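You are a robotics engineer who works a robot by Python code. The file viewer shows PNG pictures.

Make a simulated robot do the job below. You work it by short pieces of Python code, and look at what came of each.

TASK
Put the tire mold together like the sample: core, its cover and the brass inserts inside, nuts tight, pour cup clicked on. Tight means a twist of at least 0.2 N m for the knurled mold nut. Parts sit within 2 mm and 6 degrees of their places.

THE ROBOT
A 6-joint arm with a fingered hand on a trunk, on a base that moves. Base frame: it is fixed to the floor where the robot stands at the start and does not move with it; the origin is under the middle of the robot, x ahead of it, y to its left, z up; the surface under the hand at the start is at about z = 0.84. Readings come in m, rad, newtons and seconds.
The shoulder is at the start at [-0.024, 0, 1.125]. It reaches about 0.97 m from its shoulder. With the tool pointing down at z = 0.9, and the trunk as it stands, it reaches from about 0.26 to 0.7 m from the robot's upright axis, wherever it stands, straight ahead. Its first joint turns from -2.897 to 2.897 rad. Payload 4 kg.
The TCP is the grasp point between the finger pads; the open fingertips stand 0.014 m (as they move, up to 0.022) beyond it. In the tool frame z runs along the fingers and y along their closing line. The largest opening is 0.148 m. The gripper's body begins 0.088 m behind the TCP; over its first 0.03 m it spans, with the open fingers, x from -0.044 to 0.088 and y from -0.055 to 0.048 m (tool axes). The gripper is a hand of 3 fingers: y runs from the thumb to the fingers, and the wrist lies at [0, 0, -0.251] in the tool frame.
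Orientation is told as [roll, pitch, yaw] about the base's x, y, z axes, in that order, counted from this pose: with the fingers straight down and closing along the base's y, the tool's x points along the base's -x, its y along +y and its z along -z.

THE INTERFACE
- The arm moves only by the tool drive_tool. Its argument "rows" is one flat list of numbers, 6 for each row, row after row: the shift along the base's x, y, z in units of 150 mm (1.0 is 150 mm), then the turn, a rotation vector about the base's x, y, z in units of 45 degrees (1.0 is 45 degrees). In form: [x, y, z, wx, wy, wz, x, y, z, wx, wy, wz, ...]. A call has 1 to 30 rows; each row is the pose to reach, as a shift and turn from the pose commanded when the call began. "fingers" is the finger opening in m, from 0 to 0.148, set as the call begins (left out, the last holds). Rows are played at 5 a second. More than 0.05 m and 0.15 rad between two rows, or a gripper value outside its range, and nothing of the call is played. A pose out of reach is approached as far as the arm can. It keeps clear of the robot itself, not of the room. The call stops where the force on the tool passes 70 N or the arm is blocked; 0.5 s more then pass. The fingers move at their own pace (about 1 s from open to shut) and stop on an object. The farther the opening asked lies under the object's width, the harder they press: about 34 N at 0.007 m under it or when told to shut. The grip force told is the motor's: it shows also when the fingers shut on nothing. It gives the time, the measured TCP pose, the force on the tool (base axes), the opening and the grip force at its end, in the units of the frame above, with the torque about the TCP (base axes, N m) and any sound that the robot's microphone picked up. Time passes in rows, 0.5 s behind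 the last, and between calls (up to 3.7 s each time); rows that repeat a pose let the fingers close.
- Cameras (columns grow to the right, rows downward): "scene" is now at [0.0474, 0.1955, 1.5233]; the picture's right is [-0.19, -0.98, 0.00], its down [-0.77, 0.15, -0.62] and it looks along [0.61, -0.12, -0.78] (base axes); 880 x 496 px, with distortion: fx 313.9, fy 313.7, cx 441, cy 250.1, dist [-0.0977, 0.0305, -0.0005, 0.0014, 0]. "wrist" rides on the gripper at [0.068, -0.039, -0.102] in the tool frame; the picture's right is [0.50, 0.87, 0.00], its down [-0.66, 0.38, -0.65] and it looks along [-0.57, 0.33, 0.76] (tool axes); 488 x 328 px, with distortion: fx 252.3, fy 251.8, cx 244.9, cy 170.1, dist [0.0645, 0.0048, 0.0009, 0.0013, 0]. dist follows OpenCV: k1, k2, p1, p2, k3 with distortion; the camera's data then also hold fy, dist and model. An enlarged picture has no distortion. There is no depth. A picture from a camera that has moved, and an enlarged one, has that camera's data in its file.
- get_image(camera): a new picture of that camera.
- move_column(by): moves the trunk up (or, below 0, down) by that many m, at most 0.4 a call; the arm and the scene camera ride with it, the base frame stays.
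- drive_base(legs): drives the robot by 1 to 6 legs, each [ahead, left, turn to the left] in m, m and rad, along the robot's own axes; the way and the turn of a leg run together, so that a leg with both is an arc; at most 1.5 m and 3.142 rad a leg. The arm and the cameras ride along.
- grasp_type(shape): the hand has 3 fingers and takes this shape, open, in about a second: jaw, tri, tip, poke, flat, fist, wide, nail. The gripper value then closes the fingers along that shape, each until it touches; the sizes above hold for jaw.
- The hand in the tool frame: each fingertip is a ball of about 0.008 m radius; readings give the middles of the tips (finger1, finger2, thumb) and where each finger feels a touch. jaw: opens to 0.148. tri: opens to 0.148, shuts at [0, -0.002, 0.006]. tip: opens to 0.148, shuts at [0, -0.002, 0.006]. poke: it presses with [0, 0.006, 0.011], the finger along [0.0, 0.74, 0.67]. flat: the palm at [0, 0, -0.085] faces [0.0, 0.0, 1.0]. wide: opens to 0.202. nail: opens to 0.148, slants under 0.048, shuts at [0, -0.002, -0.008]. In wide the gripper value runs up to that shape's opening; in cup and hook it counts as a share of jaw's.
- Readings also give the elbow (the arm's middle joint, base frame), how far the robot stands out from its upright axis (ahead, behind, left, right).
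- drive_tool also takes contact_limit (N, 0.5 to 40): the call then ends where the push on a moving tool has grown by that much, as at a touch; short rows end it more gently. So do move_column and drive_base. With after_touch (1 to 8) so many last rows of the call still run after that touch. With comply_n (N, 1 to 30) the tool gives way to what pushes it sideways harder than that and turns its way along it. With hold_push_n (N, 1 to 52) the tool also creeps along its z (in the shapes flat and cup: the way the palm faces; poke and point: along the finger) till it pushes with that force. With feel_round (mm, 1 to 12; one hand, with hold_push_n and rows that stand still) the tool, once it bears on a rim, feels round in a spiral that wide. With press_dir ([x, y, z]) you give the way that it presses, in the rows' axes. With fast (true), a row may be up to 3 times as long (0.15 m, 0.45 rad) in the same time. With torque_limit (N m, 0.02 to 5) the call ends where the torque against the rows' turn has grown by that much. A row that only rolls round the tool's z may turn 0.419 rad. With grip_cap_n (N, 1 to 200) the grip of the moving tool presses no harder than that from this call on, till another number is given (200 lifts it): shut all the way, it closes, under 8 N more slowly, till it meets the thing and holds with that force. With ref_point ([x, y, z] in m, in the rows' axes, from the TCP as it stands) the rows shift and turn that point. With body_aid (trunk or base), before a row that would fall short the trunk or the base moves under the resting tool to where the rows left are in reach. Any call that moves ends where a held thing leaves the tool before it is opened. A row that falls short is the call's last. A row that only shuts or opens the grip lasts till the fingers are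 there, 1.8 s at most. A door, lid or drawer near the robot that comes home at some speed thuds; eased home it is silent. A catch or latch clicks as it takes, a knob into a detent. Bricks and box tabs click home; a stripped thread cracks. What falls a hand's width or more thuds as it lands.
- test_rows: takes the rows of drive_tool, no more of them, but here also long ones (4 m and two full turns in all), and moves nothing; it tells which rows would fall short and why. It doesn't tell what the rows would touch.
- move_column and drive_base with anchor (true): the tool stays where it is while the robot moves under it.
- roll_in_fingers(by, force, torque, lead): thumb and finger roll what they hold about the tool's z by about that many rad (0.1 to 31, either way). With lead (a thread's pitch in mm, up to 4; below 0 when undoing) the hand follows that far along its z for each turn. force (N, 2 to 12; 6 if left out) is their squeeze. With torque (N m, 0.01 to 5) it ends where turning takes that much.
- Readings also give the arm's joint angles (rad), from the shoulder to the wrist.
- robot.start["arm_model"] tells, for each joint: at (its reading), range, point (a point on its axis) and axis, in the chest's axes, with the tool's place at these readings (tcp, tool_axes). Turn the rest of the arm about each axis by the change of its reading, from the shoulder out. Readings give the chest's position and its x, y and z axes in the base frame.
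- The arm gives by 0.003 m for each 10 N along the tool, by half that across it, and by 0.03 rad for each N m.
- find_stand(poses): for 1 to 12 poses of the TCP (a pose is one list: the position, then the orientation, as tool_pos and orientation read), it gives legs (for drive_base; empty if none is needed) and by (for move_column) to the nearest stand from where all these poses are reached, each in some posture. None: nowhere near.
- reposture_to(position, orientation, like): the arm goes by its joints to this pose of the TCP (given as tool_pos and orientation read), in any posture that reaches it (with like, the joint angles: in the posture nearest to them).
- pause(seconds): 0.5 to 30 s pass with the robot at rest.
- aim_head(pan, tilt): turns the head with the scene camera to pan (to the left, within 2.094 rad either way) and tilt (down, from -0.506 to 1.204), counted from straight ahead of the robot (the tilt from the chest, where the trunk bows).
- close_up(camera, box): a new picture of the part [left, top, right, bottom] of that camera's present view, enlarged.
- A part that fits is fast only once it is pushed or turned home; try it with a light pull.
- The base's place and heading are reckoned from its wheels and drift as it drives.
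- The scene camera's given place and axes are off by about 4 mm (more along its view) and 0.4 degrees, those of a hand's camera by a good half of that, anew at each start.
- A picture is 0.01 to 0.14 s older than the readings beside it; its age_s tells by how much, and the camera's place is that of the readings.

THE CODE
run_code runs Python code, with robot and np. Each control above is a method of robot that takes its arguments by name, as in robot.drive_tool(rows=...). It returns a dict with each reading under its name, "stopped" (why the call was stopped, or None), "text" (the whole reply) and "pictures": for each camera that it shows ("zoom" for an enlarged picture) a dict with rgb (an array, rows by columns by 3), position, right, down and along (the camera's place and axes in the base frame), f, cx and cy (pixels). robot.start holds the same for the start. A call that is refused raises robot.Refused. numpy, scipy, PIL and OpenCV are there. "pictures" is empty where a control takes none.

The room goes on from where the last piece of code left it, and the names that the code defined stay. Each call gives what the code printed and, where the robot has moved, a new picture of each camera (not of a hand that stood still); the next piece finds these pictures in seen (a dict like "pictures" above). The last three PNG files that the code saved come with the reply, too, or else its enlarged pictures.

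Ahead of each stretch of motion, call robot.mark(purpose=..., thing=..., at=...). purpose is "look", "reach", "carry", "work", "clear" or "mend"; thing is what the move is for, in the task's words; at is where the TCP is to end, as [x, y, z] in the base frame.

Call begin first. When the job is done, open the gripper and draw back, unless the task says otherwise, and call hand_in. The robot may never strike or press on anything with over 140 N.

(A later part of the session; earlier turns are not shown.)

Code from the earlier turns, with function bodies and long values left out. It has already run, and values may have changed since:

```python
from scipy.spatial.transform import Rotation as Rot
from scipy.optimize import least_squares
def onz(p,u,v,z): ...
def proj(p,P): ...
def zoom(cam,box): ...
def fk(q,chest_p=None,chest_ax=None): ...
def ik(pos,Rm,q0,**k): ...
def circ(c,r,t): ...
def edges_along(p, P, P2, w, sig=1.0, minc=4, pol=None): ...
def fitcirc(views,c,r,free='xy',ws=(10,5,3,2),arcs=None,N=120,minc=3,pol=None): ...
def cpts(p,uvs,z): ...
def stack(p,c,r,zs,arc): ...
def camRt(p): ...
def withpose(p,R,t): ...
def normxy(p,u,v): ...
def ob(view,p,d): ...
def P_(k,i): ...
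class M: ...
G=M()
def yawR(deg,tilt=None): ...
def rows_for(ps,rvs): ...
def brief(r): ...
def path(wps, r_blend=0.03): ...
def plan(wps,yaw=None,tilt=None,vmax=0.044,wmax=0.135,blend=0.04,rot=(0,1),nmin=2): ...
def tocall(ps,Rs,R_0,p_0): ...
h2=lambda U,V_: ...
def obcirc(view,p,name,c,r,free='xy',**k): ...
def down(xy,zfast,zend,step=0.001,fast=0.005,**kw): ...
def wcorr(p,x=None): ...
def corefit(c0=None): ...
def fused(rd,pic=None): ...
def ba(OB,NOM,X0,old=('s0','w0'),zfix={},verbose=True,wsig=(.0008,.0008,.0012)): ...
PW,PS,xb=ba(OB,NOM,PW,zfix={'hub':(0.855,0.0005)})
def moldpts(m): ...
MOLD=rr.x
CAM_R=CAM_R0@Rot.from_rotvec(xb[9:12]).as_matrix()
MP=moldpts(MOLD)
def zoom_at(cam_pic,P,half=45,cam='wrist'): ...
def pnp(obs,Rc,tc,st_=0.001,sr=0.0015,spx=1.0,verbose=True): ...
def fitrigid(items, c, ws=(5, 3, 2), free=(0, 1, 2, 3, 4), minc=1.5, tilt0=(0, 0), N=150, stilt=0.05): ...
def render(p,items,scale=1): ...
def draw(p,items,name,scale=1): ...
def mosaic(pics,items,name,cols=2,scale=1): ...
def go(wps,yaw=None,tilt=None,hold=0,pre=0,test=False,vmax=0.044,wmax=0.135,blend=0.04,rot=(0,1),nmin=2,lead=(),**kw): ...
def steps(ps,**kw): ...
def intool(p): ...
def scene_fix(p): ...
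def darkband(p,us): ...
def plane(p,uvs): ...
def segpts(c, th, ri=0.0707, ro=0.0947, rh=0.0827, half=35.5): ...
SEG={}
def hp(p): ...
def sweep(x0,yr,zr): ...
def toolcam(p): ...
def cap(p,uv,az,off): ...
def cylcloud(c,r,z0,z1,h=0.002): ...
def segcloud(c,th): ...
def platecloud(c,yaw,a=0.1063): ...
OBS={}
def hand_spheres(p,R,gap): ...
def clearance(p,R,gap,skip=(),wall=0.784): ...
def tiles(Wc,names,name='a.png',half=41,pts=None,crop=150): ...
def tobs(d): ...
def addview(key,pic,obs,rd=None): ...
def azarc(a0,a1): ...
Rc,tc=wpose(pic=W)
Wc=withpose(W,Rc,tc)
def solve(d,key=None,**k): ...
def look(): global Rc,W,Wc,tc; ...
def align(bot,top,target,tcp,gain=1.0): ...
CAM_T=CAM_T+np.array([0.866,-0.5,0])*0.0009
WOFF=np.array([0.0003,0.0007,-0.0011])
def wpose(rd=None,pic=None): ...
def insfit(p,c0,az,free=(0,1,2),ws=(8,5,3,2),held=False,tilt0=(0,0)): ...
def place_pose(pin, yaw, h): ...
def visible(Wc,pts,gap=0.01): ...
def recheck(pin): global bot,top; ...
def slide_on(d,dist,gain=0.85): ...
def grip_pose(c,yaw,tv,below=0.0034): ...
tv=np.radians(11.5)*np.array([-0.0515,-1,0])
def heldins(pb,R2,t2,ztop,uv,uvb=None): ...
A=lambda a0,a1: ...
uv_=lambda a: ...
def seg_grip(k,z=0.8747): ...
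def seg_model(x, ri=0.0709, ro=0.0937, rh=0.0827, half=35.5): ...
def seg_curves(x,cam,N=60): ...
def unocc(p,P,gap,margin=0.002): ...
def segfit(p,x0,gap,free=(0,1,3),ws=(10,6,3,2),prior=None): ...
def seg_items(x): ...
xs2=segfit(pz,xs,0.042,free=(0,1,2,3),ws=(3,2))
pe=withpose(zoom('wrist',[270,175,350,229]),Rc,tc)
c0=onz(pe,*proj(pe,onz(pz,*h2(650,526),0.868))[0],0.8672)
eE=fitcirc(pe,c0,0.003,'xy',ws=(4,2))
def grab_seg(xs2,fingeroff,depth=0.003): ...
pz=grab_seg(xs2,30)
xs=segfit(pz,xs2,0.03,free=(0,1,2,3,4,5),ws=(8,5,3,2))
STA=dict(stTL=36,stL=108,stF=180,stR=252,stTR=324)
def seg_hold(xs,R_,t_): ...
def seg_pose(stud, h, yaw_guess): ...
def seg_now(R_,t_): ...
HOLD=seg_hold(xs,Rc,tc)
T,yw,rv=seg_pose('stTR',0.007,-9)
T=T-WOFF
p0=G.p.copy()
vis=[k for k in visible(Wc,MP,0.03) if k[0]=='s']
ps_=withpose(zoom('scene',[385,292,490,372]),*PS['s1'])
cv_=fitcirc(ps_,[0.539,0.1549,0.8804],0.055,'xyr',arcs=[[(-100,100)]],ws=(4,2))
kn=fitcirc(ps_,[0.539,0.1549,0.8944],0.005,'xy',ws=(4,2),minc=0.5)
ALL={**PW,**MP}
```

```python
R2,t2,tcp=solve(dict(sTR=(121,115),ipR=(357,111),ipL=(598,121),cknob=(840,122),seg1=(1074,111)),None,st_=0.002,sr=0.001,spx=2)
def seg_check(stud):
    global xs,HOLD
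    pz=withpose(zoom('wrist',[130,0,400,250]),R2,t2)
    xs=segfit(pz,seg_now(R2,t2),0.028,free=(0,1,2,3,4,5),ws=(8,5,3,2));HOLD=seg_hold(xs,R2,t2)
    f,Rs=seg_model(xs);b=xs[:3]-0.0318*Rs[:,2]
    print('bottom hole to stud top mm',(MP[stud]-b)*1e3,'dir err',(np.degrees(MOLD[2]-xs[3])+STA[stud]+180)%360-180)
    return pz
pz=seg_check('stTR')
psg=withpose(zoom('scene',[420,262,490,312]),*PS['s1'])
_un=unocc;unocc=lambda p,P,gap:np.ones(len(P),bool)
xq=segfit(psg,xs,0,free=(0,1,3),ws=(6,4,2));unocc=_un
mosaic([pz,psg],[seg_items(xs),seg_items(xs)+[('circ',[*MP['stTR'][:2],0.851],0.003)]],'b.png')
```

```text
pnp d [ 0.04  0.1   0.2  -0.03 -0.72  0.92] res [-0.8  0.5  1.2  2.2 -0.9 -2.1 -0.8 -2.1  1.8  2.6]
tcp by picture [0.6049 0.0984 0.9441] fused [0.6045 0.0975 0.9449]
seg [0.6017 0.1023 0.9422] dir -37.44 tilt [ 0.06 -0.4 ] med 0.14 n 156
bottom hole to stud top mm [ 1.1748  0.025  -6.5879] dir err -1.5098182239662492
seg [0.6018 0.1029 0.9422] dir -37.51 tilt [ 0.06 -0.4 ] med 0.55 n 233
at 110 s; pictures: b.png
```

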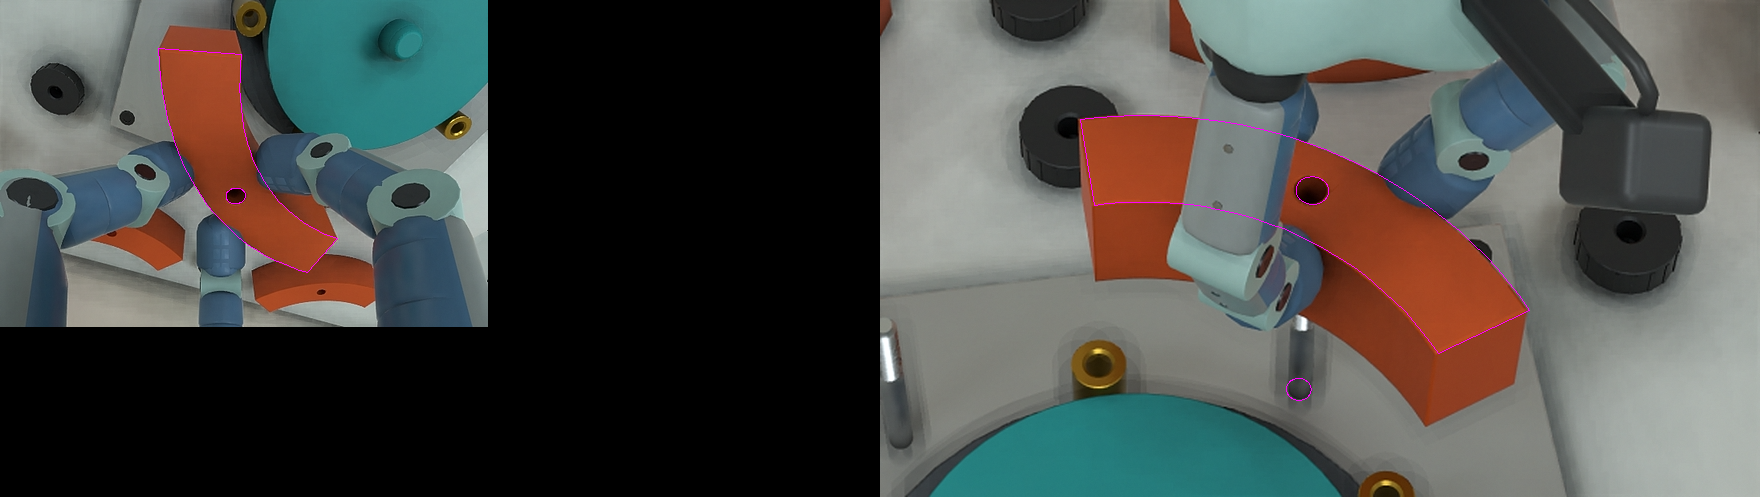

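```python
def seg_down(stud,zend=0.886,limit=4.0,k=0.5):
    T,yw,rv=seg_pose(stud,0.003,G.yaw);Rt=R2@CAM_R.T;tcp=t2-Rt@CAM_T
    dR=yawR(yw,rv)@Rt.T;Rn=dR@yawR(G.yaw,G.tilt)
    v=least_squares(lambda v:Rot.from_matrix(yawR(v[0],[v[1],v[2],0])@Rn.T).as_rotvec(),[G.yaw,0,0]).x
    he=tcp-WOFF-G.p;Tc=G.p+(T-tcp)+k*he*[1,1,0];print('move',(Tc-G.p)*1e3,'hover err',he*1e3,'yaw',v[0])
    ztop=0.9038+0.003+0.0318;D=ztop-zend
    dz=[0.0015,0.003,0.0045,0.006,0.008]+list(np.linspace(0.008,D-0.007,8)[1:])+list(np.arange(D-0.006,D+1e-6,0.001))
    R1=yawR(v[0],[v[1],v[2],0]);R_0=yawR(G.yaw,G.tilt)
    ps=[G.p+(Tc-G.p)*[0.8,0.8,0.5],Tc]+[Tc-[0,0,z] for z in dz]
    r=robot.drive_tool(rows=tocall(ps,[R1]*len(ps),R_0,G.p),contact_limit=limit)
    G.yaw=v[0];G.tilt=np.array([v[1],v[2],0]);G.p=np.r_[Tc[:2],fused(r)[0][2]] if r['stopped'] else ps[-1]
    G.last=r;brief(r);print('cmd',G.p);look()
    pz=withpose(zoom('wrist',[130,0,400,250]),Rc,tc);x=segfit(pz,seg_now(Rc,tc),0.028,free=(0,1,2,3,4,5),ws=(8,5,3,2))
    print('over seat mm',(x[2]-0.8827)*1e3,'xy',(x[:2]-MP[stud][:2])*1e3,'dir err',(np.degrees(MOLD[2]-x[3])+STA[stud]+180)%360-180)
    return x
x=seg_down('stTR')
```

```text
move [ 0.8784 -0.5247 -3.605 ] hover err [-0.8526 -1.0047 -0.2941] yaw -9.738631452433431
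t 114.9 pos [0.6067, 0.0975, 0.8896] ori [0.014, 0.025, -0.166] F [0.1, -0.3, -0.1] T [-0.02, -0.01, -0.02] gap 0.0274 grip 10.9 stop None
    fingertips: [[0.0195, 0.0114, 0.0065], [-0.016, 0.0092, 0.0052], [0.0002, -0.0189, 0.0049]] | touch: [[0.015, 0.0091, 0.0053], [-0.0117, 0.0106, 0.005], [0.0045, -0.0154, 0.0049]] | joint angles: [-0.211, 0.457, 0.0, 2.011, -0.009, 0.56, -1.187] | joints allow a turn about the tool's z of: [4.189, -1.745]
cmd [0.6063 0.0982 0.8893]
seg [0.6039 0.1022 0.8865] dir -38.59 tilt [-0.19  0.08] med 0.07 n 142
over seat mm 3.768838320633461 xy [ 0.7305 -0.1523] dir err -0.35508499020272666
at 115 s; pictures: scene, wrist, 368_zoom.png
```

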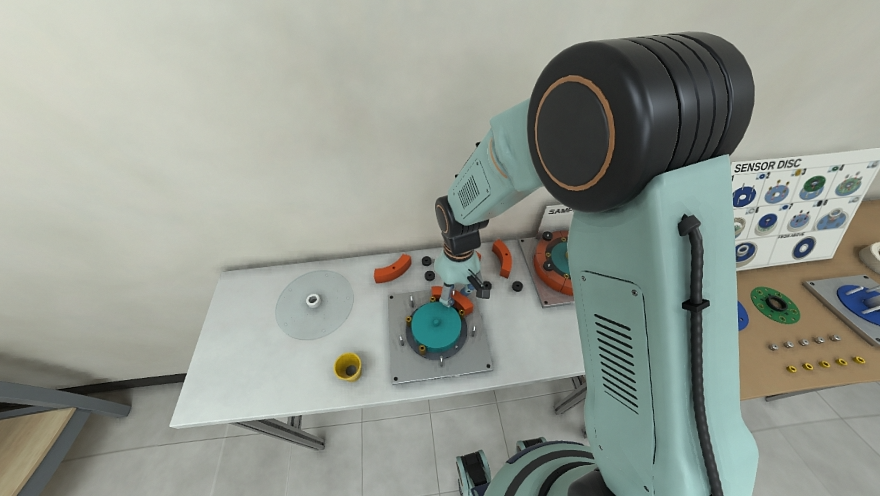

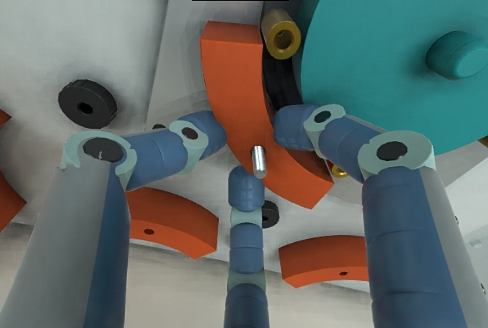

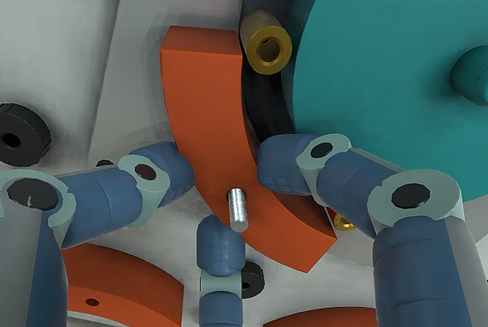

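```python
p0=G.p.copy()
r=steps([p0-[0,0,0.0008*i] for i in range(1,8)],contact_limit=2.5)
look();pz=withpose(zoom('wrist',[130,0,400,250]),Rc,tc);x=segfit(pz,seg_now(Rc,tc),0.028,free=(0,1,2,3,4,5),ws=(8,5,3,2))
```

```text
resync z
t 116.6 pos [0.6075, 0.0972, 0.8871] ori [0.014, 0.025, -0.166] F [0.4, -0.1, 0.5] T [-0.01, 0.03, -0.02] gap 0.0273 grip 10.8 stop stopped in row 6: the force on the tool changed by as much as was asked; the commanded pose now lies on the row's line, as far along as the tool got
    fingertips: [[0.0195, 0.0114, 0.0065], [-0.016, 0.0092, 0.0052], [0.0002, -0.0189, 0.0049]] | touch: [[0.0159, 0.0085, 0.0047], [-0.0103, 0.0105, 0.0051], [0.0041, -0.0156, 0.0047]] | joint angles: [-0.211, 0.464, 0.0, 2.009, -0.009, 0.555, -1.187] | joints allow a turn about the tool's z of: [4.189, -1.745] | stopped in row 6: the force on the tool changed by as much as was asked; the commanded pose now lies on the row's line, as far along as the tool got
    cmd [0.6063 0.0982 0.8867] -9.74 fused-cmd mm [ 0.7 -0.8  0. ]
seg [0.6041 0.1021 0.8834] dir -38.73 tilt [-0.31  0.26] med 0.09 n 148
at 117 s; pictures: scene, wrist, 372_zoom.png
```

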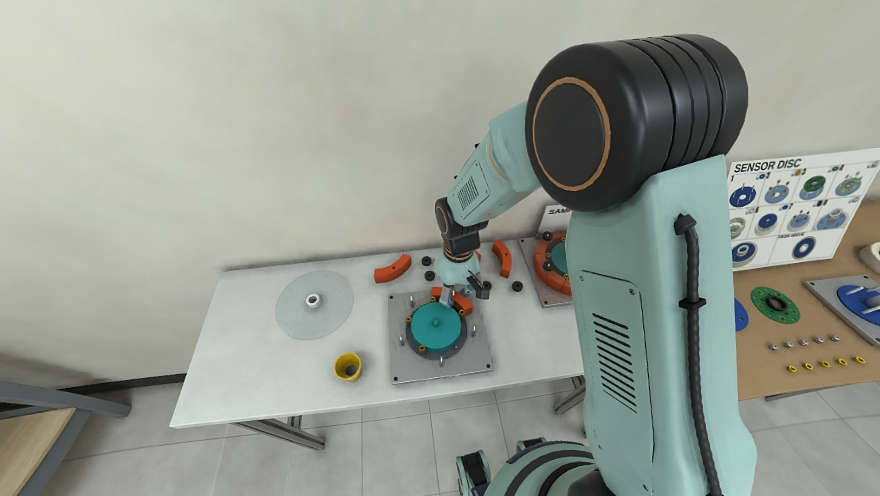

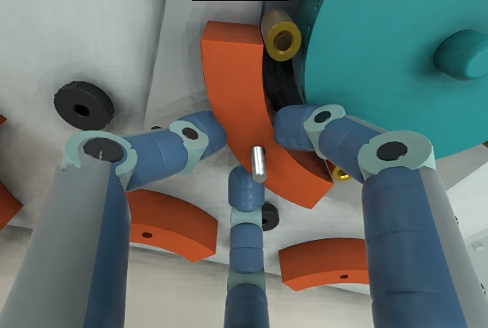

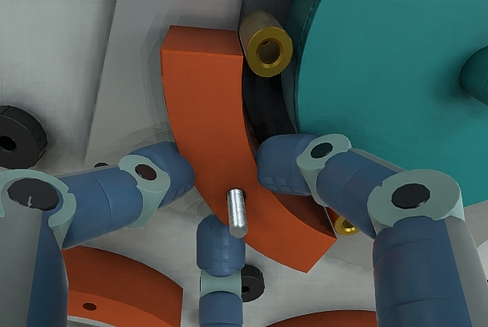

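```python
OBS['sign']=np.array([[0.738,y,z] for y in np.arange(-0.31,-0.15,0.004) for z in np.arange(0.85,1.02,0.004)])
OBS['gTR']=segcloud([*MP['stTR'][:2],0.8827],-39)
cE=np.array([0.7297,-0.388]);GC=np.array([-0.0004,-0.0005,0])
print(clearance(grip_pose(cE,27,tv),yawR(27,tv),0.016,skip=('insE',)))
T=grip_pose(cE,27,tv)-WOFF+[0,0,0.008];print(T)
p0=G.p.copy()
wp=[[*G.p[:2],0.975],[0.60,-0.24,0.99],[T[0]-0.022,T[1]-0.004,0.96],T]
G.p=p0+[0,0,0.012];ps,Rs,_,_=plan(wp,27,tv,blend=0.06,rot=(0.15,0.7));G.p=p0
cl=[clearance(p,R,0.032,skip=('insE','gTR','cover','studs'))[0] for p,R in zip(ps,Rs)];print([(round(b[0]*1e3),b[1]) for b in cl])
robot.mark(purpose='clear',thing='mold segment 1',at=list(map(float,p0+[0,0,0.03])))
r=steps([p0,p0+[0,0,0.003],p0+[0,0,0.012],p0+[0,0,0.026],p0+[0,0,0.04]],fingers=0.0325)
robot.mark(purpose='reach',thing='brass insert 5',at=list(map(float,T-[0,0,0.008])))
r=go(wp,yaw=27,tilt=tv,fingers=0.016,blend=0.06,rot=(0.1,0.7),hold=1)
look();ALL={k:v for k,v in {**PW,**MP}.items() if k in('insE','qBR','nut5','qTL')};vis=visible(Wc,ALL,0.016);print(vis)
tiles(Wc,vis[:6],crop=140,pts=ALL)
```

```text
[(0.009084367622038913, 'wall'), (0.026461655616798658, 'sign')]
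[ 0.7282 -0.3884  0.8801]
[(25, 'ipR'), (33, 'ipR'), (50, 'ipR'), (71, 'ipR'), (87, 'ipR'), (105, 'seg3'), (88, 'sample'), (69, 'sample'), (58, 'sample'), (38, 'sample'), (36, 'sample'), (33, 'sample'), (32, 'sample'), (47, 'sign'), (22, 'sign'), (19, 'sign'), (17, 'wall'), (11, 'wall'), (7, 'wall'), (6, 'wall')]
t 118.4 pos [0.606, 0.0978, 0.9261] ori [0.014, 0.025, -0.166] F [-1.0, 0.3, 0.3] T [0.0, -0.02, 0.03] gap 0.0319 grip 0.1 stop None
    fingertips: [[0.0211, 0.0126, 0.0066], [-0.021, 0.0122, 0.0055], [-0.0005, -0.0241, 0.006]] | joint angles: [-0.215, 0.38, 0.0, 2.004, -0.007, 0.644, -1.185] | joints allow a turn about the tool's z of: [4.189, -1.745]
    cmd [0.6063 0.0982 0.9267] -9.74 fused-cmd mm [-0.8 -0.2 -0.9]
t 122.6 pos [0.7297, -0.3891, 0.8811] ori [-0.101, -0.172, 0.475] F [1.3, -1.0, 0.0] T [0.01, 0.0, 0.01] gap 0.0156 grip 0.0 stop None
    fingertips: [[0.0138, 0.0085, 0.0069], [-0.0143, 0.0082, 0.0056], [0.0004, -0.0161, 0.0064]] | joint angles: [0.653, 0.892, 0.0, 1.194, 0.267, 0.799, -2.854] | joints allow a turn about the tool's z of: [5.76, -0.175]
    cmd [ 0.7282 -0.3884  0.8801] 27 n 20 fused-cmd mm [ 1.  -0.7  0.6]
['insE']
at 123 s; pictures: scene, wrist, a.png
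```

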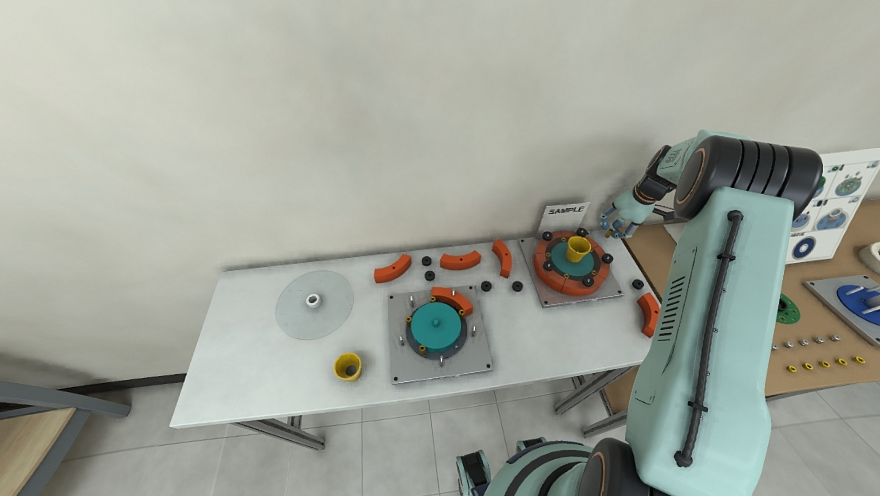

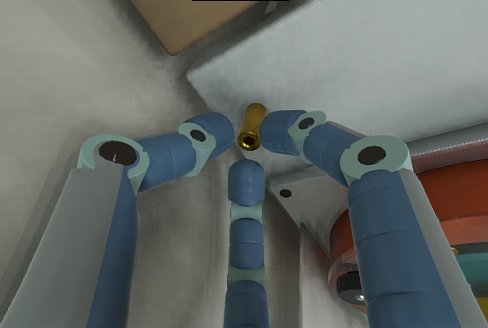

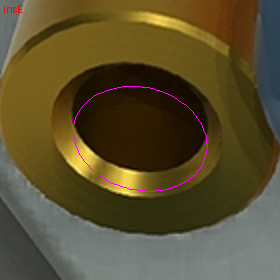

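```python
tcp=tc-Rc@CAM_R.T@CAM_T
z,uv,X=tobs(dict(insE=(137,127)))[0];c=onz(z,*uv,0.8678);print(c)
d=grip_pose(c,27,tv,0.0037)-tcp;he=tcp-WOFF-G.p;d+=0.4*he;print(d,he)
assert -0.010<d[2]<-0.005 and np.linalg.norm(d[:2])<0.004
p0=G.p.copy()
r=steps([p0+d*[0.8,0.8,0.4],p0+d*[1,1,0.8],p0+d])
r=steps([G.p]*3,fingers=0.0,grip_cap_n=5)
look()
pb=zoom('wrist',[205,95,291,170]);draw(pb,[],'b.png',1.5)
```

```text
[ 0.7314 -0.3889  0.8678]
[ 0.0009 -0.0003 -0.0081] [ 0.0012 -0.001   0.0006]
t 123.6 pos [0.7294, -0.3906, 0.8713] ori [-0.101, -0.172, 0.475] F [0.4, 0.4, 0.9] T [0.01, -0.02, -0.02] gap 0.0156 grip 0.1 stop None
    fingertips: [[0.0138, 0.0085, 0.0069], [-0.0143, 0.0082, 0.0056], [0.0004, -0.0161, 0.0064]] | joint angles: [0.651, 0.906, 0.0, 1.194, 0.269, 0.785, -2.857] | joints allow a turn about the tool's z of: [5.76, 0.0]
    cmd [ 0.7291 -0.3887  0.872 ] 27 fused-cmd mm [-0.  -1.  -0.7]
t 124.7 pos [0.7294, -0.3905, 0.8714] ori [-0.101, -0.172, 0.475] F [0.1, -0.5, -0.7] T [0.0, 0.01, 0.03] gap 0.0082 grip 5.1 stop None
    mean force: [-0.35, 0.27, 0.2] | fingertips: [[0.0113, 0.0054, 0.0063], [-0.0115, 0.0061, 0.0067], [0.0011, -0.0119, 0.0058]] | touch: [[0.0049, 0.0048, 0.0071], [-0.0064, 0.003, 0.006], [-0.0006, -0.0056, 0.006]] | joint angles: [0.651, 0.906, 0.0, 1.194, 0.269, 0.785, -2.857] | joints allow a turn about the tool's z of: [5.76, 0.0]
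    cmd [ 0.7291 -0.3887  0.872 ] 27 fused-cmd mm [-0.  -0.9 -0.7]
at 125 s; pictures: scene, wrist, b.png
```

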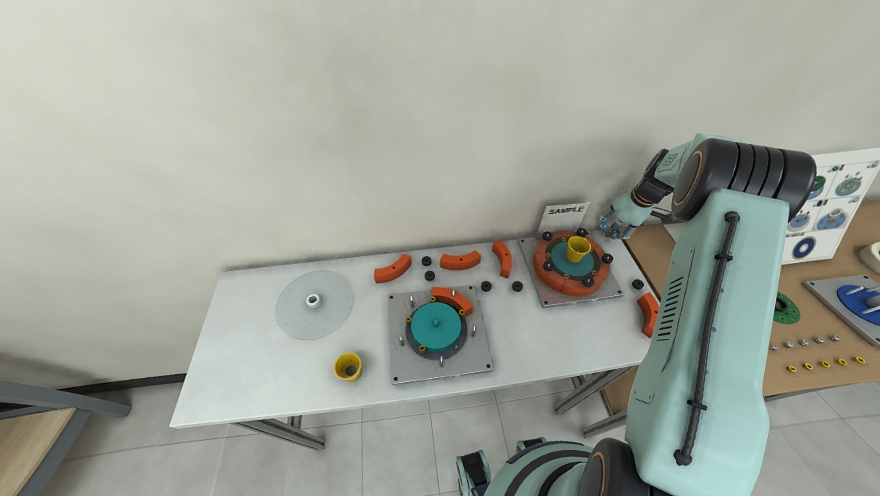

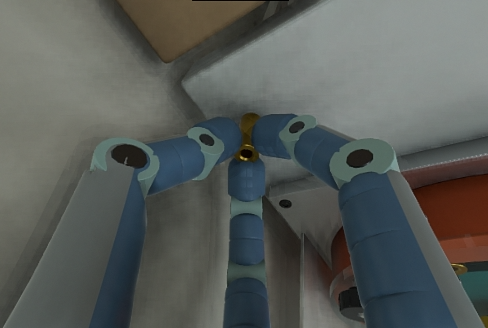

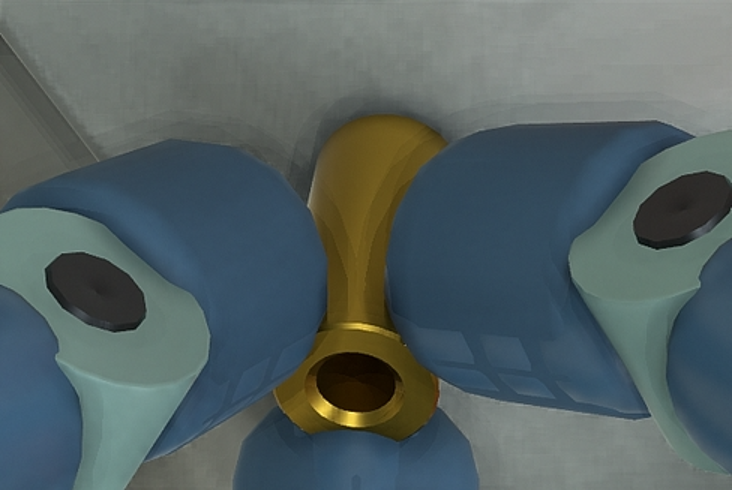

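```python
robot.mark(purpose='mend',thing='brass insert 5',at=list(map(float,G.p+[0,0,0.0012])))
p0=G.p.copy()
r=steps([p0,p0+[0,0.0003,0.0012]],fingers=0.014)
r=steps([G.p]*2,fingers=0.0,grip_cap_n=5)
look()
pb=zoom('wrist',[205,95,291,170]);draw(pb,[],'b.png',1.5)
```

```text
t 126.0 pos [0.7278, -0.3889, 0.873] ori [-0.102, -0.173, 0.476] F [-0.2, 0.1, 0.3] T [0.01, 0.01, 0.02] gap 0.0124 grip 0.1 stop None
    fingertips: [[0.0134, 0.0072, 0.0059], [-0.0133, 0.0083, 0.0072], [0.0003, -0.0161, 0.0065]] | joint angles: [0.653, 0.901, 0.0, 1.199, 0.271, 0.784, -2.859] | joints allow a turn about the tool's z of: [5.76, 0.0]
    cmd [ 0.7291 -0.3884  0.8732] 27 fused-cmd mm [-1.3 -0.7 -0.1]
t 127.2 pos [0.7278, -0.3888, 0.8726] ori [-0.103, -0.172, 0.478] F [-0.3, -0.5, -0.1] T [0.05, -0.01, 0.02] gap 0.0078 grip 4.0 stop None
    mean force: [-0.14, -0.02, 0.23] | fingertips: [[0.0094, 0.0044, 0.0065], [-0.0111, 0.0062, 0.0055], [-0.0003, -0.0123, 0.0057]] | touch: [[0.0039, 0.0033, 0.0072], [-0.0061, 0.0032, 0.0066], [-0.0007, -0.0073, 0.0057]] | joint angles: [0.653, 0.902, 0.0, 1.199, 0.271, 0.784, -2.859] | joints allow a turn about the tool's z of: [5.76, 0.0]
    cmd [ 0.7291 -0.3884  0.8732] 27 fused-cmd mm [-1.4 -0.6 -0.7]
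at 127 s; pictures: scene, wrist, b.png
```

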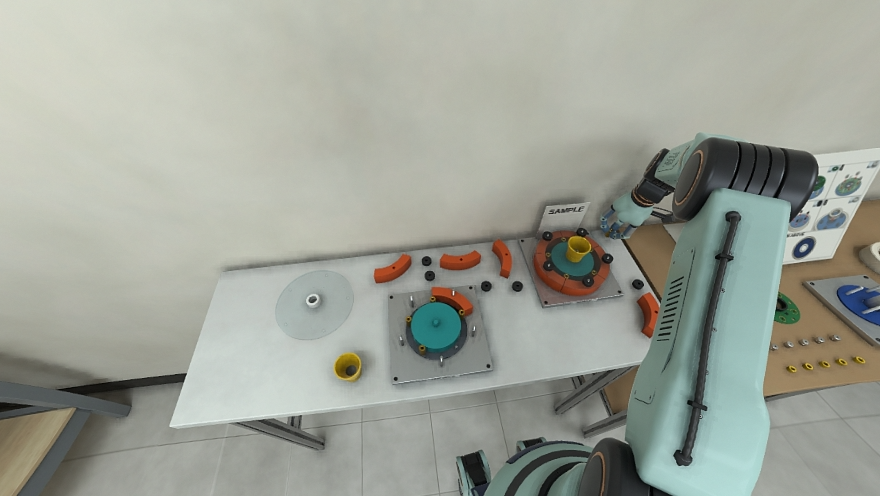

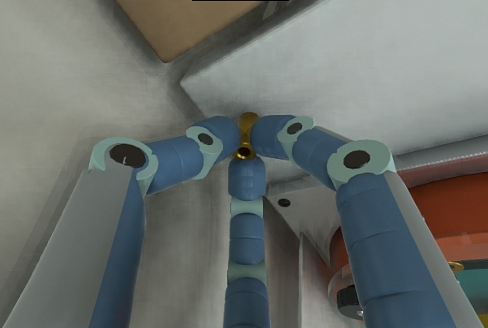

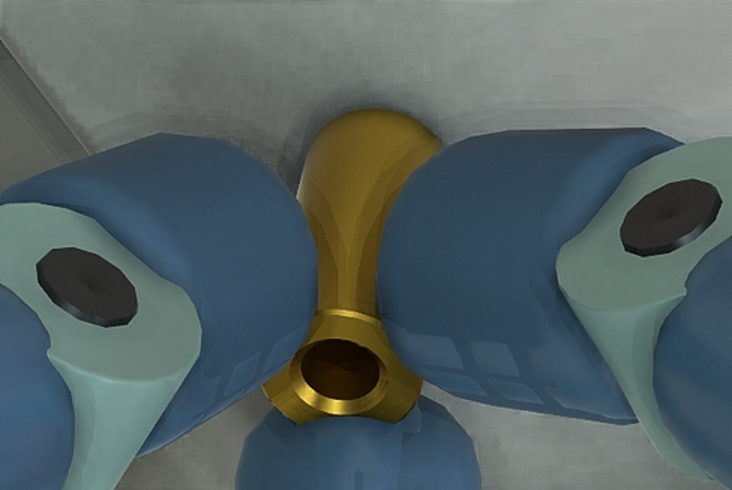

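```python
T=MP['pFR']+[0,0,0.018+0.032]-WOFF;p0=G.p.copy()
robot.mark(purpose='carry',thing='brass insert 5',at=[float(T[0]),float(T[1]),0.896])
wp=[[p0[0]-0.018,p0[1],0.99],[0.60,-0.20,0.995],[*T[:2],0.975],T]
r=go(wp,yaw=63,tilt=[0,0,0],lead=[p0+[-0.0004,0,0.003]],vmax=0.04,blend=0.05,rot=(0.25,0.9),hold=1,grip_cap_n=6)
del OBS['insE']
look();vis=[k for k in visible(Wc,MP) if k[0]=='s' or k=='pFR'];print(vis)
tiles(Wc,vis[:6],crop=100)
pb=zoom('wrist',[205,90,291,170]);draw(withpose(pb,Rc,tc),[('circ',MP['pFR'],0.0017)],'b.png',1.5)
```

```text
t 132.5 pos [0.4857, 0.1195, 0.9166] ori [0.003, 0.001, 1.099] F [-0.3, 0.9, -1.1] T [0.02, -0.01, 0.03] gap 0.0079 grip 5.9 stop None
    fingertips: [[0.0093, 0.0044, 0.0063], [-0.0111, 0.0062, 0.0055], [-0.0003, -0.0123, 0.0057]] | touch: [[0.0043, 0.0024, 0.0068], [-0.0051, 0.0029, 0.0054], [-0.0014, -0.0068, 0.0069]] | joint angles: [-0.372, 0.215, 0.0, 2.379, -0.113, 0.431, -2.199] | joints allow a turn about the tool's z of: [5.236, -0.698]
    cmd [0.4859 0.1193 0.9168] 63 n 26 fused-cmd mm [-0.7  0.1 -0.8]
['stL', 'stF', 'stR', 'pFR', 'sBL']
at 133 s; pictures: scene, wrist, a.png, b.png
```

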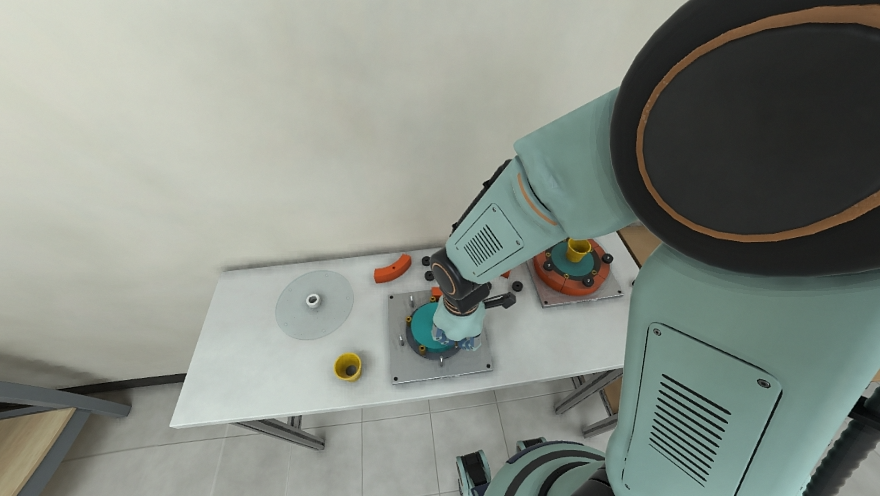

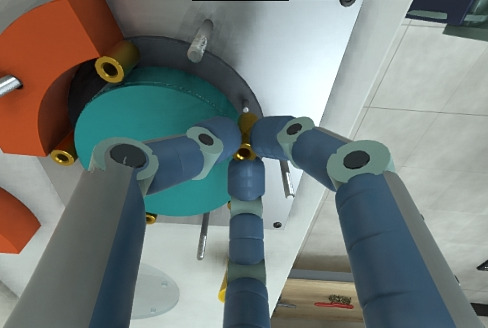

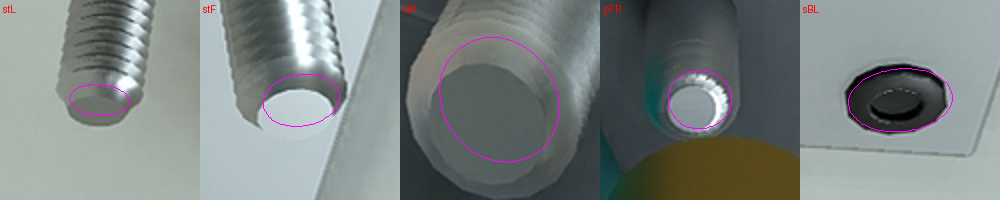

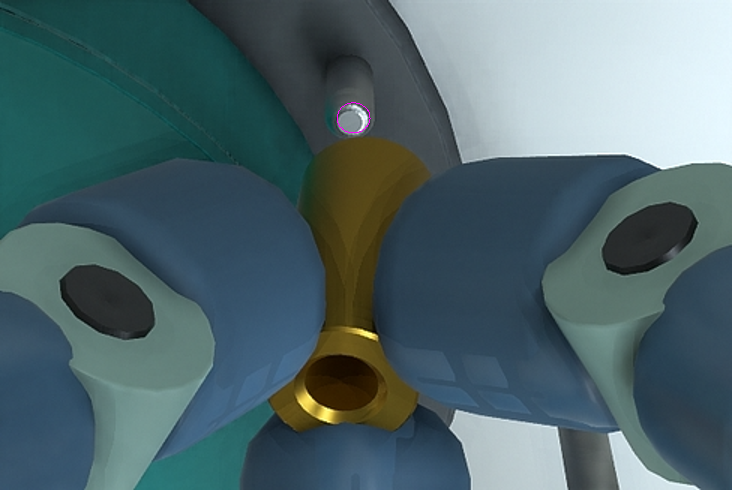

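```python
R2,t2,tcp=solve(dict(stL=(99,111),stF=(297,114),stR=(489,127),pFR=(692,105),sBL=(896,104)),'pinFR',st_=0.002,sr=0.001)
def heldins3(pb,R2,t2,top0,tilt0):
    pb2=withpose(pb,R2,t2);A=azarc
    x,e,n,ln=fitrigid([(pb2,-0.0009,0.003,A(100,260)),(pb2,0,0.004,A(-60,60)),(pb2,-0.0274,0.00625,A(-50,50))],top0,ws=(10,6,3,2),free=(0,1,3,4),N=200,stilt=1,tilt0=tilt0,minc=2)
    a_=Rot.from_rotvec([x[3],x[4],0]).apply([0,0,1]);print('top',x[:3],'tilt',np.degrees(x[3:]),e,n);return x[:3],x[:3]-0.0278*a_,pb2,ln
pb2=withpose(pb,R2,t2);top0=onz(pb2,342/1.5,386/1.5,tcp[2]-0.0039);b0=onz(pb2,367/1.5,196/1.5,top0[2]-0.027);ax=(top0-b0)/np.linalg.norm(top0-b0)
top,bot,pb2,ln=heldins3(pb,R2,t2,top0,np.cross([0,0,1.],ax)[:2]);print('top in tool',CAM_T+CAM_R@(R2.T@(top-t2)))
draw(pb2,ln,'b.png',1)
INS=dict(top=R2.T@(top-t2),bot=R2.T@(bot-t2))
T,rv=place_pose(MP['pFR'],63,0.004);he=tcp-WOFF-G.p;T=T-0.5*he;print(T,rv,he,clearance(T-[0,0,.007],yawR(63,rv),0.015,skip=('cover',)))
assert np.linalg.norm(rv)<0.2
r=go([[T[0],T[1],G.p[2]-0.001],T],tilt=rv,vmax=0.004,wmax=0.06,blend=0.002,rot=(0,0.25),contact_limit=2.5,hold=1)
look();tiles(Wc,['stL','stF','stR','sBL'],crop=100)
pb=zoom('wrist',[205,90,291,170]);draw(withpose(pb,Rc,tc),[('circ',[*MP['pFR'][:2],0.854],0.0026),('circ',tc+Rc@INS['bot'],0.00625)],'c.png',1)
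```

```text
pnp d [-0.3  -0.7  -0.38  0.69  0.45 -0.78] res [-1.2 -1.2 -0.9 -0.9  0.4 -1.8  0.7  3.9  0.7  1.2]
tcp by picture [0.4852 0.1191 0.9143] fused [0.4851 0.119  0.9158]
top [0.4872 0.1207 0.9104] tilt [-6.0758  5.1306] 0.14472781773534998 203
top in tool [-0.0024 -0.0011  0.0039]
[0.484  0.1178 0.9028] [ 0.1068 -0.0851  0.    ] [-0.001  -0.001  -0.0014] [(0.011735957625430712, 'studs'), (0.027005108930878673, 'plate')]
t 134.5 pos [0.4841, 0.1172, 0.9011] ori [-0.027, -0.133, 1.101] F [0.8, -0.2, -0.7] T [-0.02, 0.01, 0.02] gap 0.0082 grip 5.7 stop None
    fingertips: [[0.0093, 0.0044, 0.0063], [-0.0111, 0.0062, 0.0055], [-0.0003, -0.0123, 0.0057]] | touch: [[0.0042, 0.0036, 0.0058], [-0.0073, 0.0027, 0.0057], [-0.0011, -0.0064, 0.0042]] | joint angles: [-0.311, 0.211, 0.0, 2.482, 0.162, 0.213, -2.524] | joints allow a turn about the tool's z of: [5.585, -0.524]
    cmd [0.484  0.1178 0.9028] 63 n 9 fused-cmd mm [-0.6 -0.4 -1.5]
at 135 s; pictures: scene, wrist, b.png, a.png, c.png
```

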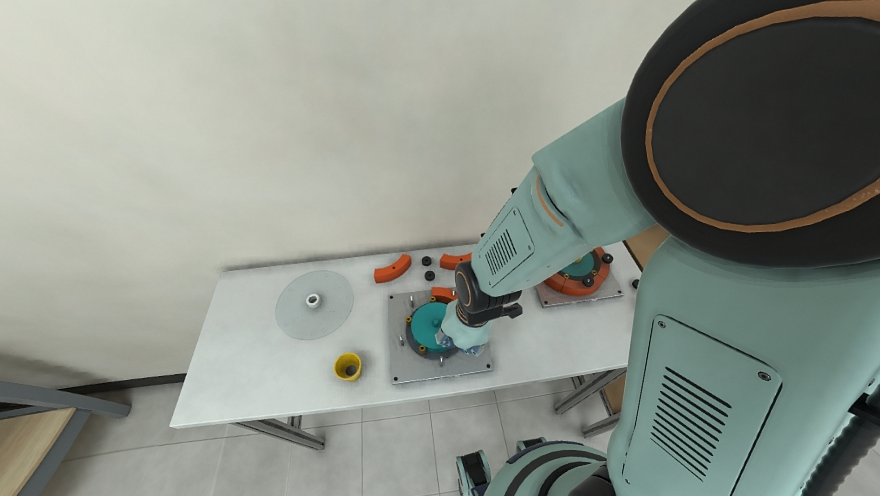

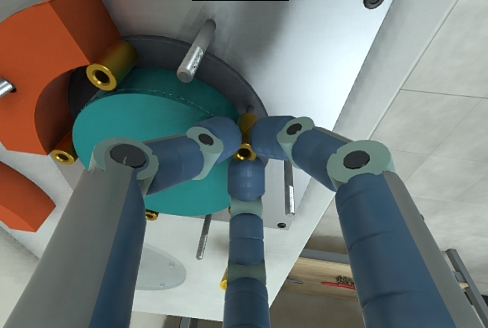

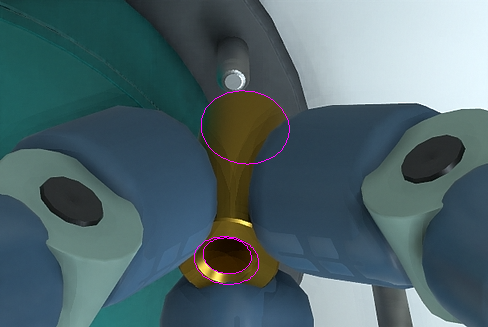

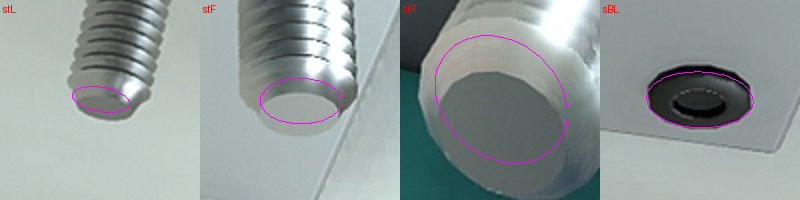

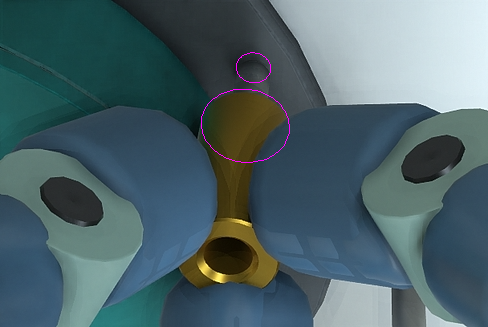

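```python
R2,t2,tcp=solve(dict(stL=(103,108),stF=(298,115),stR=(503,134),sBL=(699,104)),'pinFR2',st_=0.002,sr=0.001)
pb2=recheck(MP['pFR']);e=MP['pFR']-bot;he=tcp-WOFF-G.p;print('he',he*1e3)
assert np.linalg.norm(e[:2])<0.003 and e[2]<-0.0008
r=slide_on(e[:2]+0.4*he[:2],tcp[2]-0.8935,gain=1.0)
look();tiles(Wc,['stL','stF','stR','sBL'],crop=100)
pb=zoom('wrist',[205,90,291,170]);draw(withpose(pb,Rc,tc),[('circ',[*MP['pFR'][:2],0.854],0.0026),('circ',tc+Rc@INS['bot'],0.00625)],'c.png',1)
```

```text
pnp d [-0.02 -0.99 -0.2   0.42  0.14 -0.36] res [-0.3 -0.4 -0.1 -0.3  0.3 -0.2 -0.2  1.4]
tcp by picture [0.4839 0.1172 0.8999] fused [0.4836 0.1175 0.9012]
top [0.4862 0.1194 0.8964] (0.088113645021871, 73) bot [0.4862 0.1194 0.8686] (0.0478664723601149, 36) lean [-0.0776 -0.0994]
rigid [-0.0139  0.7869 -2.9247] seen [-0.0239  0.6196 -2.9247]
he [-0.4768 -1.2518 -1.7486]
resync z
t 137.4 pos [0.4843, 0.1173, 0.895] ori [-0.027, -0.133, 1.101] F [-0.3, -0.3, 0.6] T [0.01, -0.03, 0.02] gap 0.0083 grip 5.6 stop stopped in row 12: the force on the tool changed by as much as was asked; the commanded pose now lies on the row's line, as far along as the tool got
    fingertips: [[0.0093, 0.0044, 0.0063], [-0.0111, 0.0062, 0.0055], [-0.0003, -0.0123, 0.0057]] | touch: [[0.0039, 0.0033, 0.0057], [-0.0072, 0.0036, 0.0064], [-0.0021, -0.0068, 0.0065]] | joint angles: [-0.311, 0.23, 0.0, 2.482, 0.18, 0.194, -2.541] | joints allow a turn about the tool's z of: [5.585, -0.524] | stopped in row 12: the force on the tool changed by as much as was asked; the commanded pose now lies on the row's line, as far along as the tool got
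    cmd [0.4838 0.1179 0.8953] 63 fused-cmd mm [-0.1 -0.2  0. ]
at 137 s; pictures: scene, wrist, a.png, c.png
```

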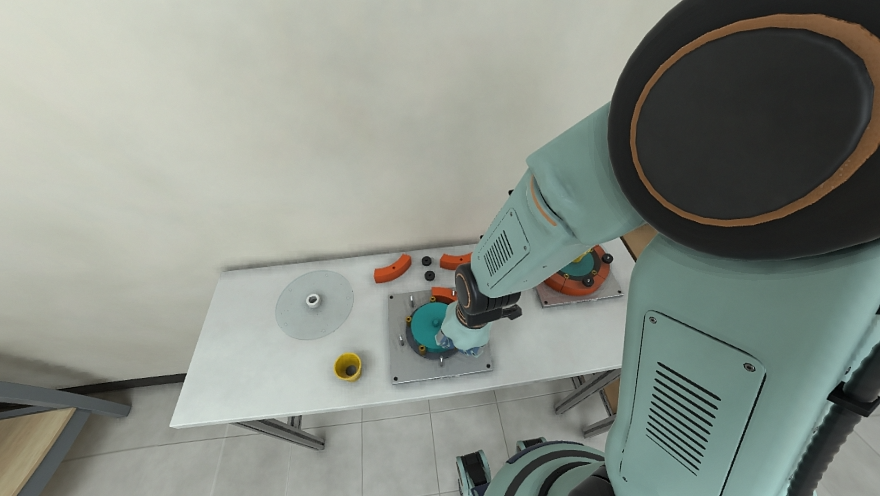

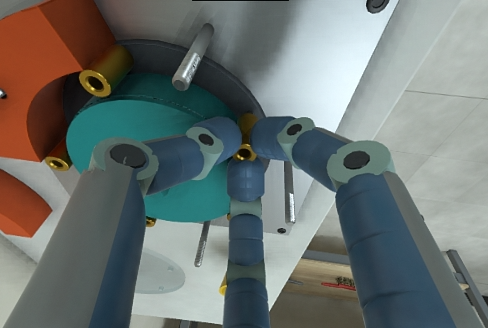

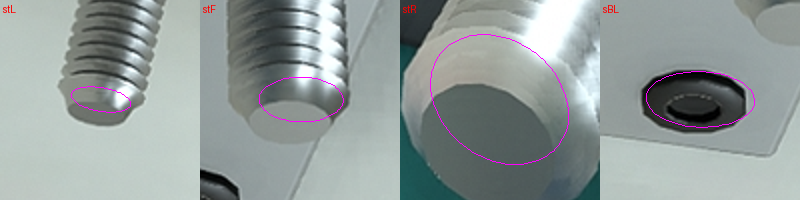

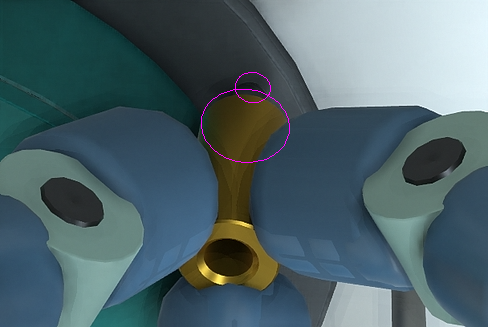

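```python
R2,t2,tcp=solve(dict(stL=(97,113),stF=(290,122),stR=(489,147),sBL=(694,107)),'pinFR3',st_=0.002,sr=0.001)
pb2=recheck(MP['pFR']);e=MP['pFR']-bot
assert e[2]>0.0015 and np.linalg.norm(e[:2])<0.001
OBS['ipFR']=cylcloud(MP['pFR'],0.0063,0.854,0.882)
def seg_grip(k,z=0.8747): c,th=SEG[k];T=c+0.0042*uv_(th);T[2]=z;return T
def reach_seg(k,yaw,name,zt_=0.945,**kw):
    global xs2,pz
    T=seg_grip(k,0.888)-WOFF;wp=[[*G.p[:2],zt_],[*T[:2],zt_],T]
    ps,Rs,_,_=plan(wp,yaw,[0,0,0],blend=0.035,rot=(0.15,0.8))
    cl=[clearance(p,R,0.042,skip=(k,))[0] for p,R in zip(ps,Rs)][2:];print(min(cl),cl[-1])
    assert min(cl)[0]>0.004
    robot.mark(purpose='reach',thing=name,at=list(map(float,seg_grip(k,0.876))))
    go(wp,yaw=yaw,tilt=[0,0,0],blend=0.035,rot=(0.15,0.8),fingers=0.042,hold=1,**kw)
    look();pz=withpose(zoom('wrist',[60,0,430,250]),Rc,tc)
    c,th=SEG[k];x=segfit(pz,[*c,np.radians(th),0,0],0.042);xs2=segfit(pz,x,0.042,free=(0,1,2,3),ws=(3,2))
    draw(pz,seg_items(xs2)+[('ball',q,0.0003) for q in G.segpts],'b.png',1.5)
p0=G.p.copy()
robot.mark(purpose='clear',thing='brass insert 5',at=list(map(float,p0+[0,0,0.02])))
r=steps([p0,p0,p0+[0,0,0.004],p0+[0,0,0.014],p0+[0,0,0.026]],fingers=0.016)
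reach_seg('seg3',57.9,'mold segment 2')
```

```text
pnp d [-0.34 -1.25 -0.51  0.5   0.14 -0.09] res [-0.3 -0.2 -0.  -0.9  0.1 -0.   0.1  1.8]
tcp by picture [0.4838 0.1172 0.894 ] fused [0.4839 0.1178 0.8956]
top [0.4861 0.1197 0.8905] (0.1160077962004949, 73) bot [0.4862 0.1198 0.8627] (0.08628067380704998, 36) lean [-0.2265 -0.2049]
rigid [0.0226 0.787  2.9749] seen [-0.026   0.2743  2.9749]
t 139.5 pos [0.4841, 0.1158, 0.923] ori [-0.029, -0.133, 1.101] F [-0.9, -0.5, -0.6] T [0.02, 0.01, -0.04] gap 0.0164 grip 0.0 stop None
    fingertips: [[0.0138, 0.0074, 0.0065], [-0.0141, 0.0082, 0.0065], [0.0003, -0.0162, 0.0049]] | joint angles: [-0.312, 0.152, 0.0, 2.473, 0.122, 0.279, -2.48] | joints allow a turn about the tool's z of: [5.411, -0.524]
    cmd [0.4838 0.1179 0.9213] 63 fused-cmd mm [ 0.2 -1.3  0.7]
(0.01918009164034996, 'wall') (0.01918009164034996, 'wall')
t 142.0 pos [0.7014, -0.0675, 0.8893] ori [0.002, -0.003, 1.012] F [-0.1, 0.4, 0.5] T [0.02, -0.01, 0.01] gap 0.0397 grip 0.1 stop None
    fingertips: [[0.0258, 0.0147, 0.0062], [-0.0251, 0.0136, 0.0061], [-0.0004, -0.0272, 0.0054]] | joint angles: [0.127, 0.606, 0.0, 1.691, 0.03, 0.714, -2.73] | joints allow a turn about the tool's z of: [5.585, -0.175]
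    cmd [ 0.7012 -0.066   0.8891] 57.9 n 12 fused-cmd mm [-0.1 -1.1  0.2]
seg [ 0.7018 -0.0617  0.872 ] dir -92.46 tilt [0. 0.] med 0.19 n 148
seg [ 0.7018 -0.0614  0.8716] dir -92.46 tilt [0. 0.] med 0.26 n 148
at 142 s; pictures: scene, wrist, b.png
```

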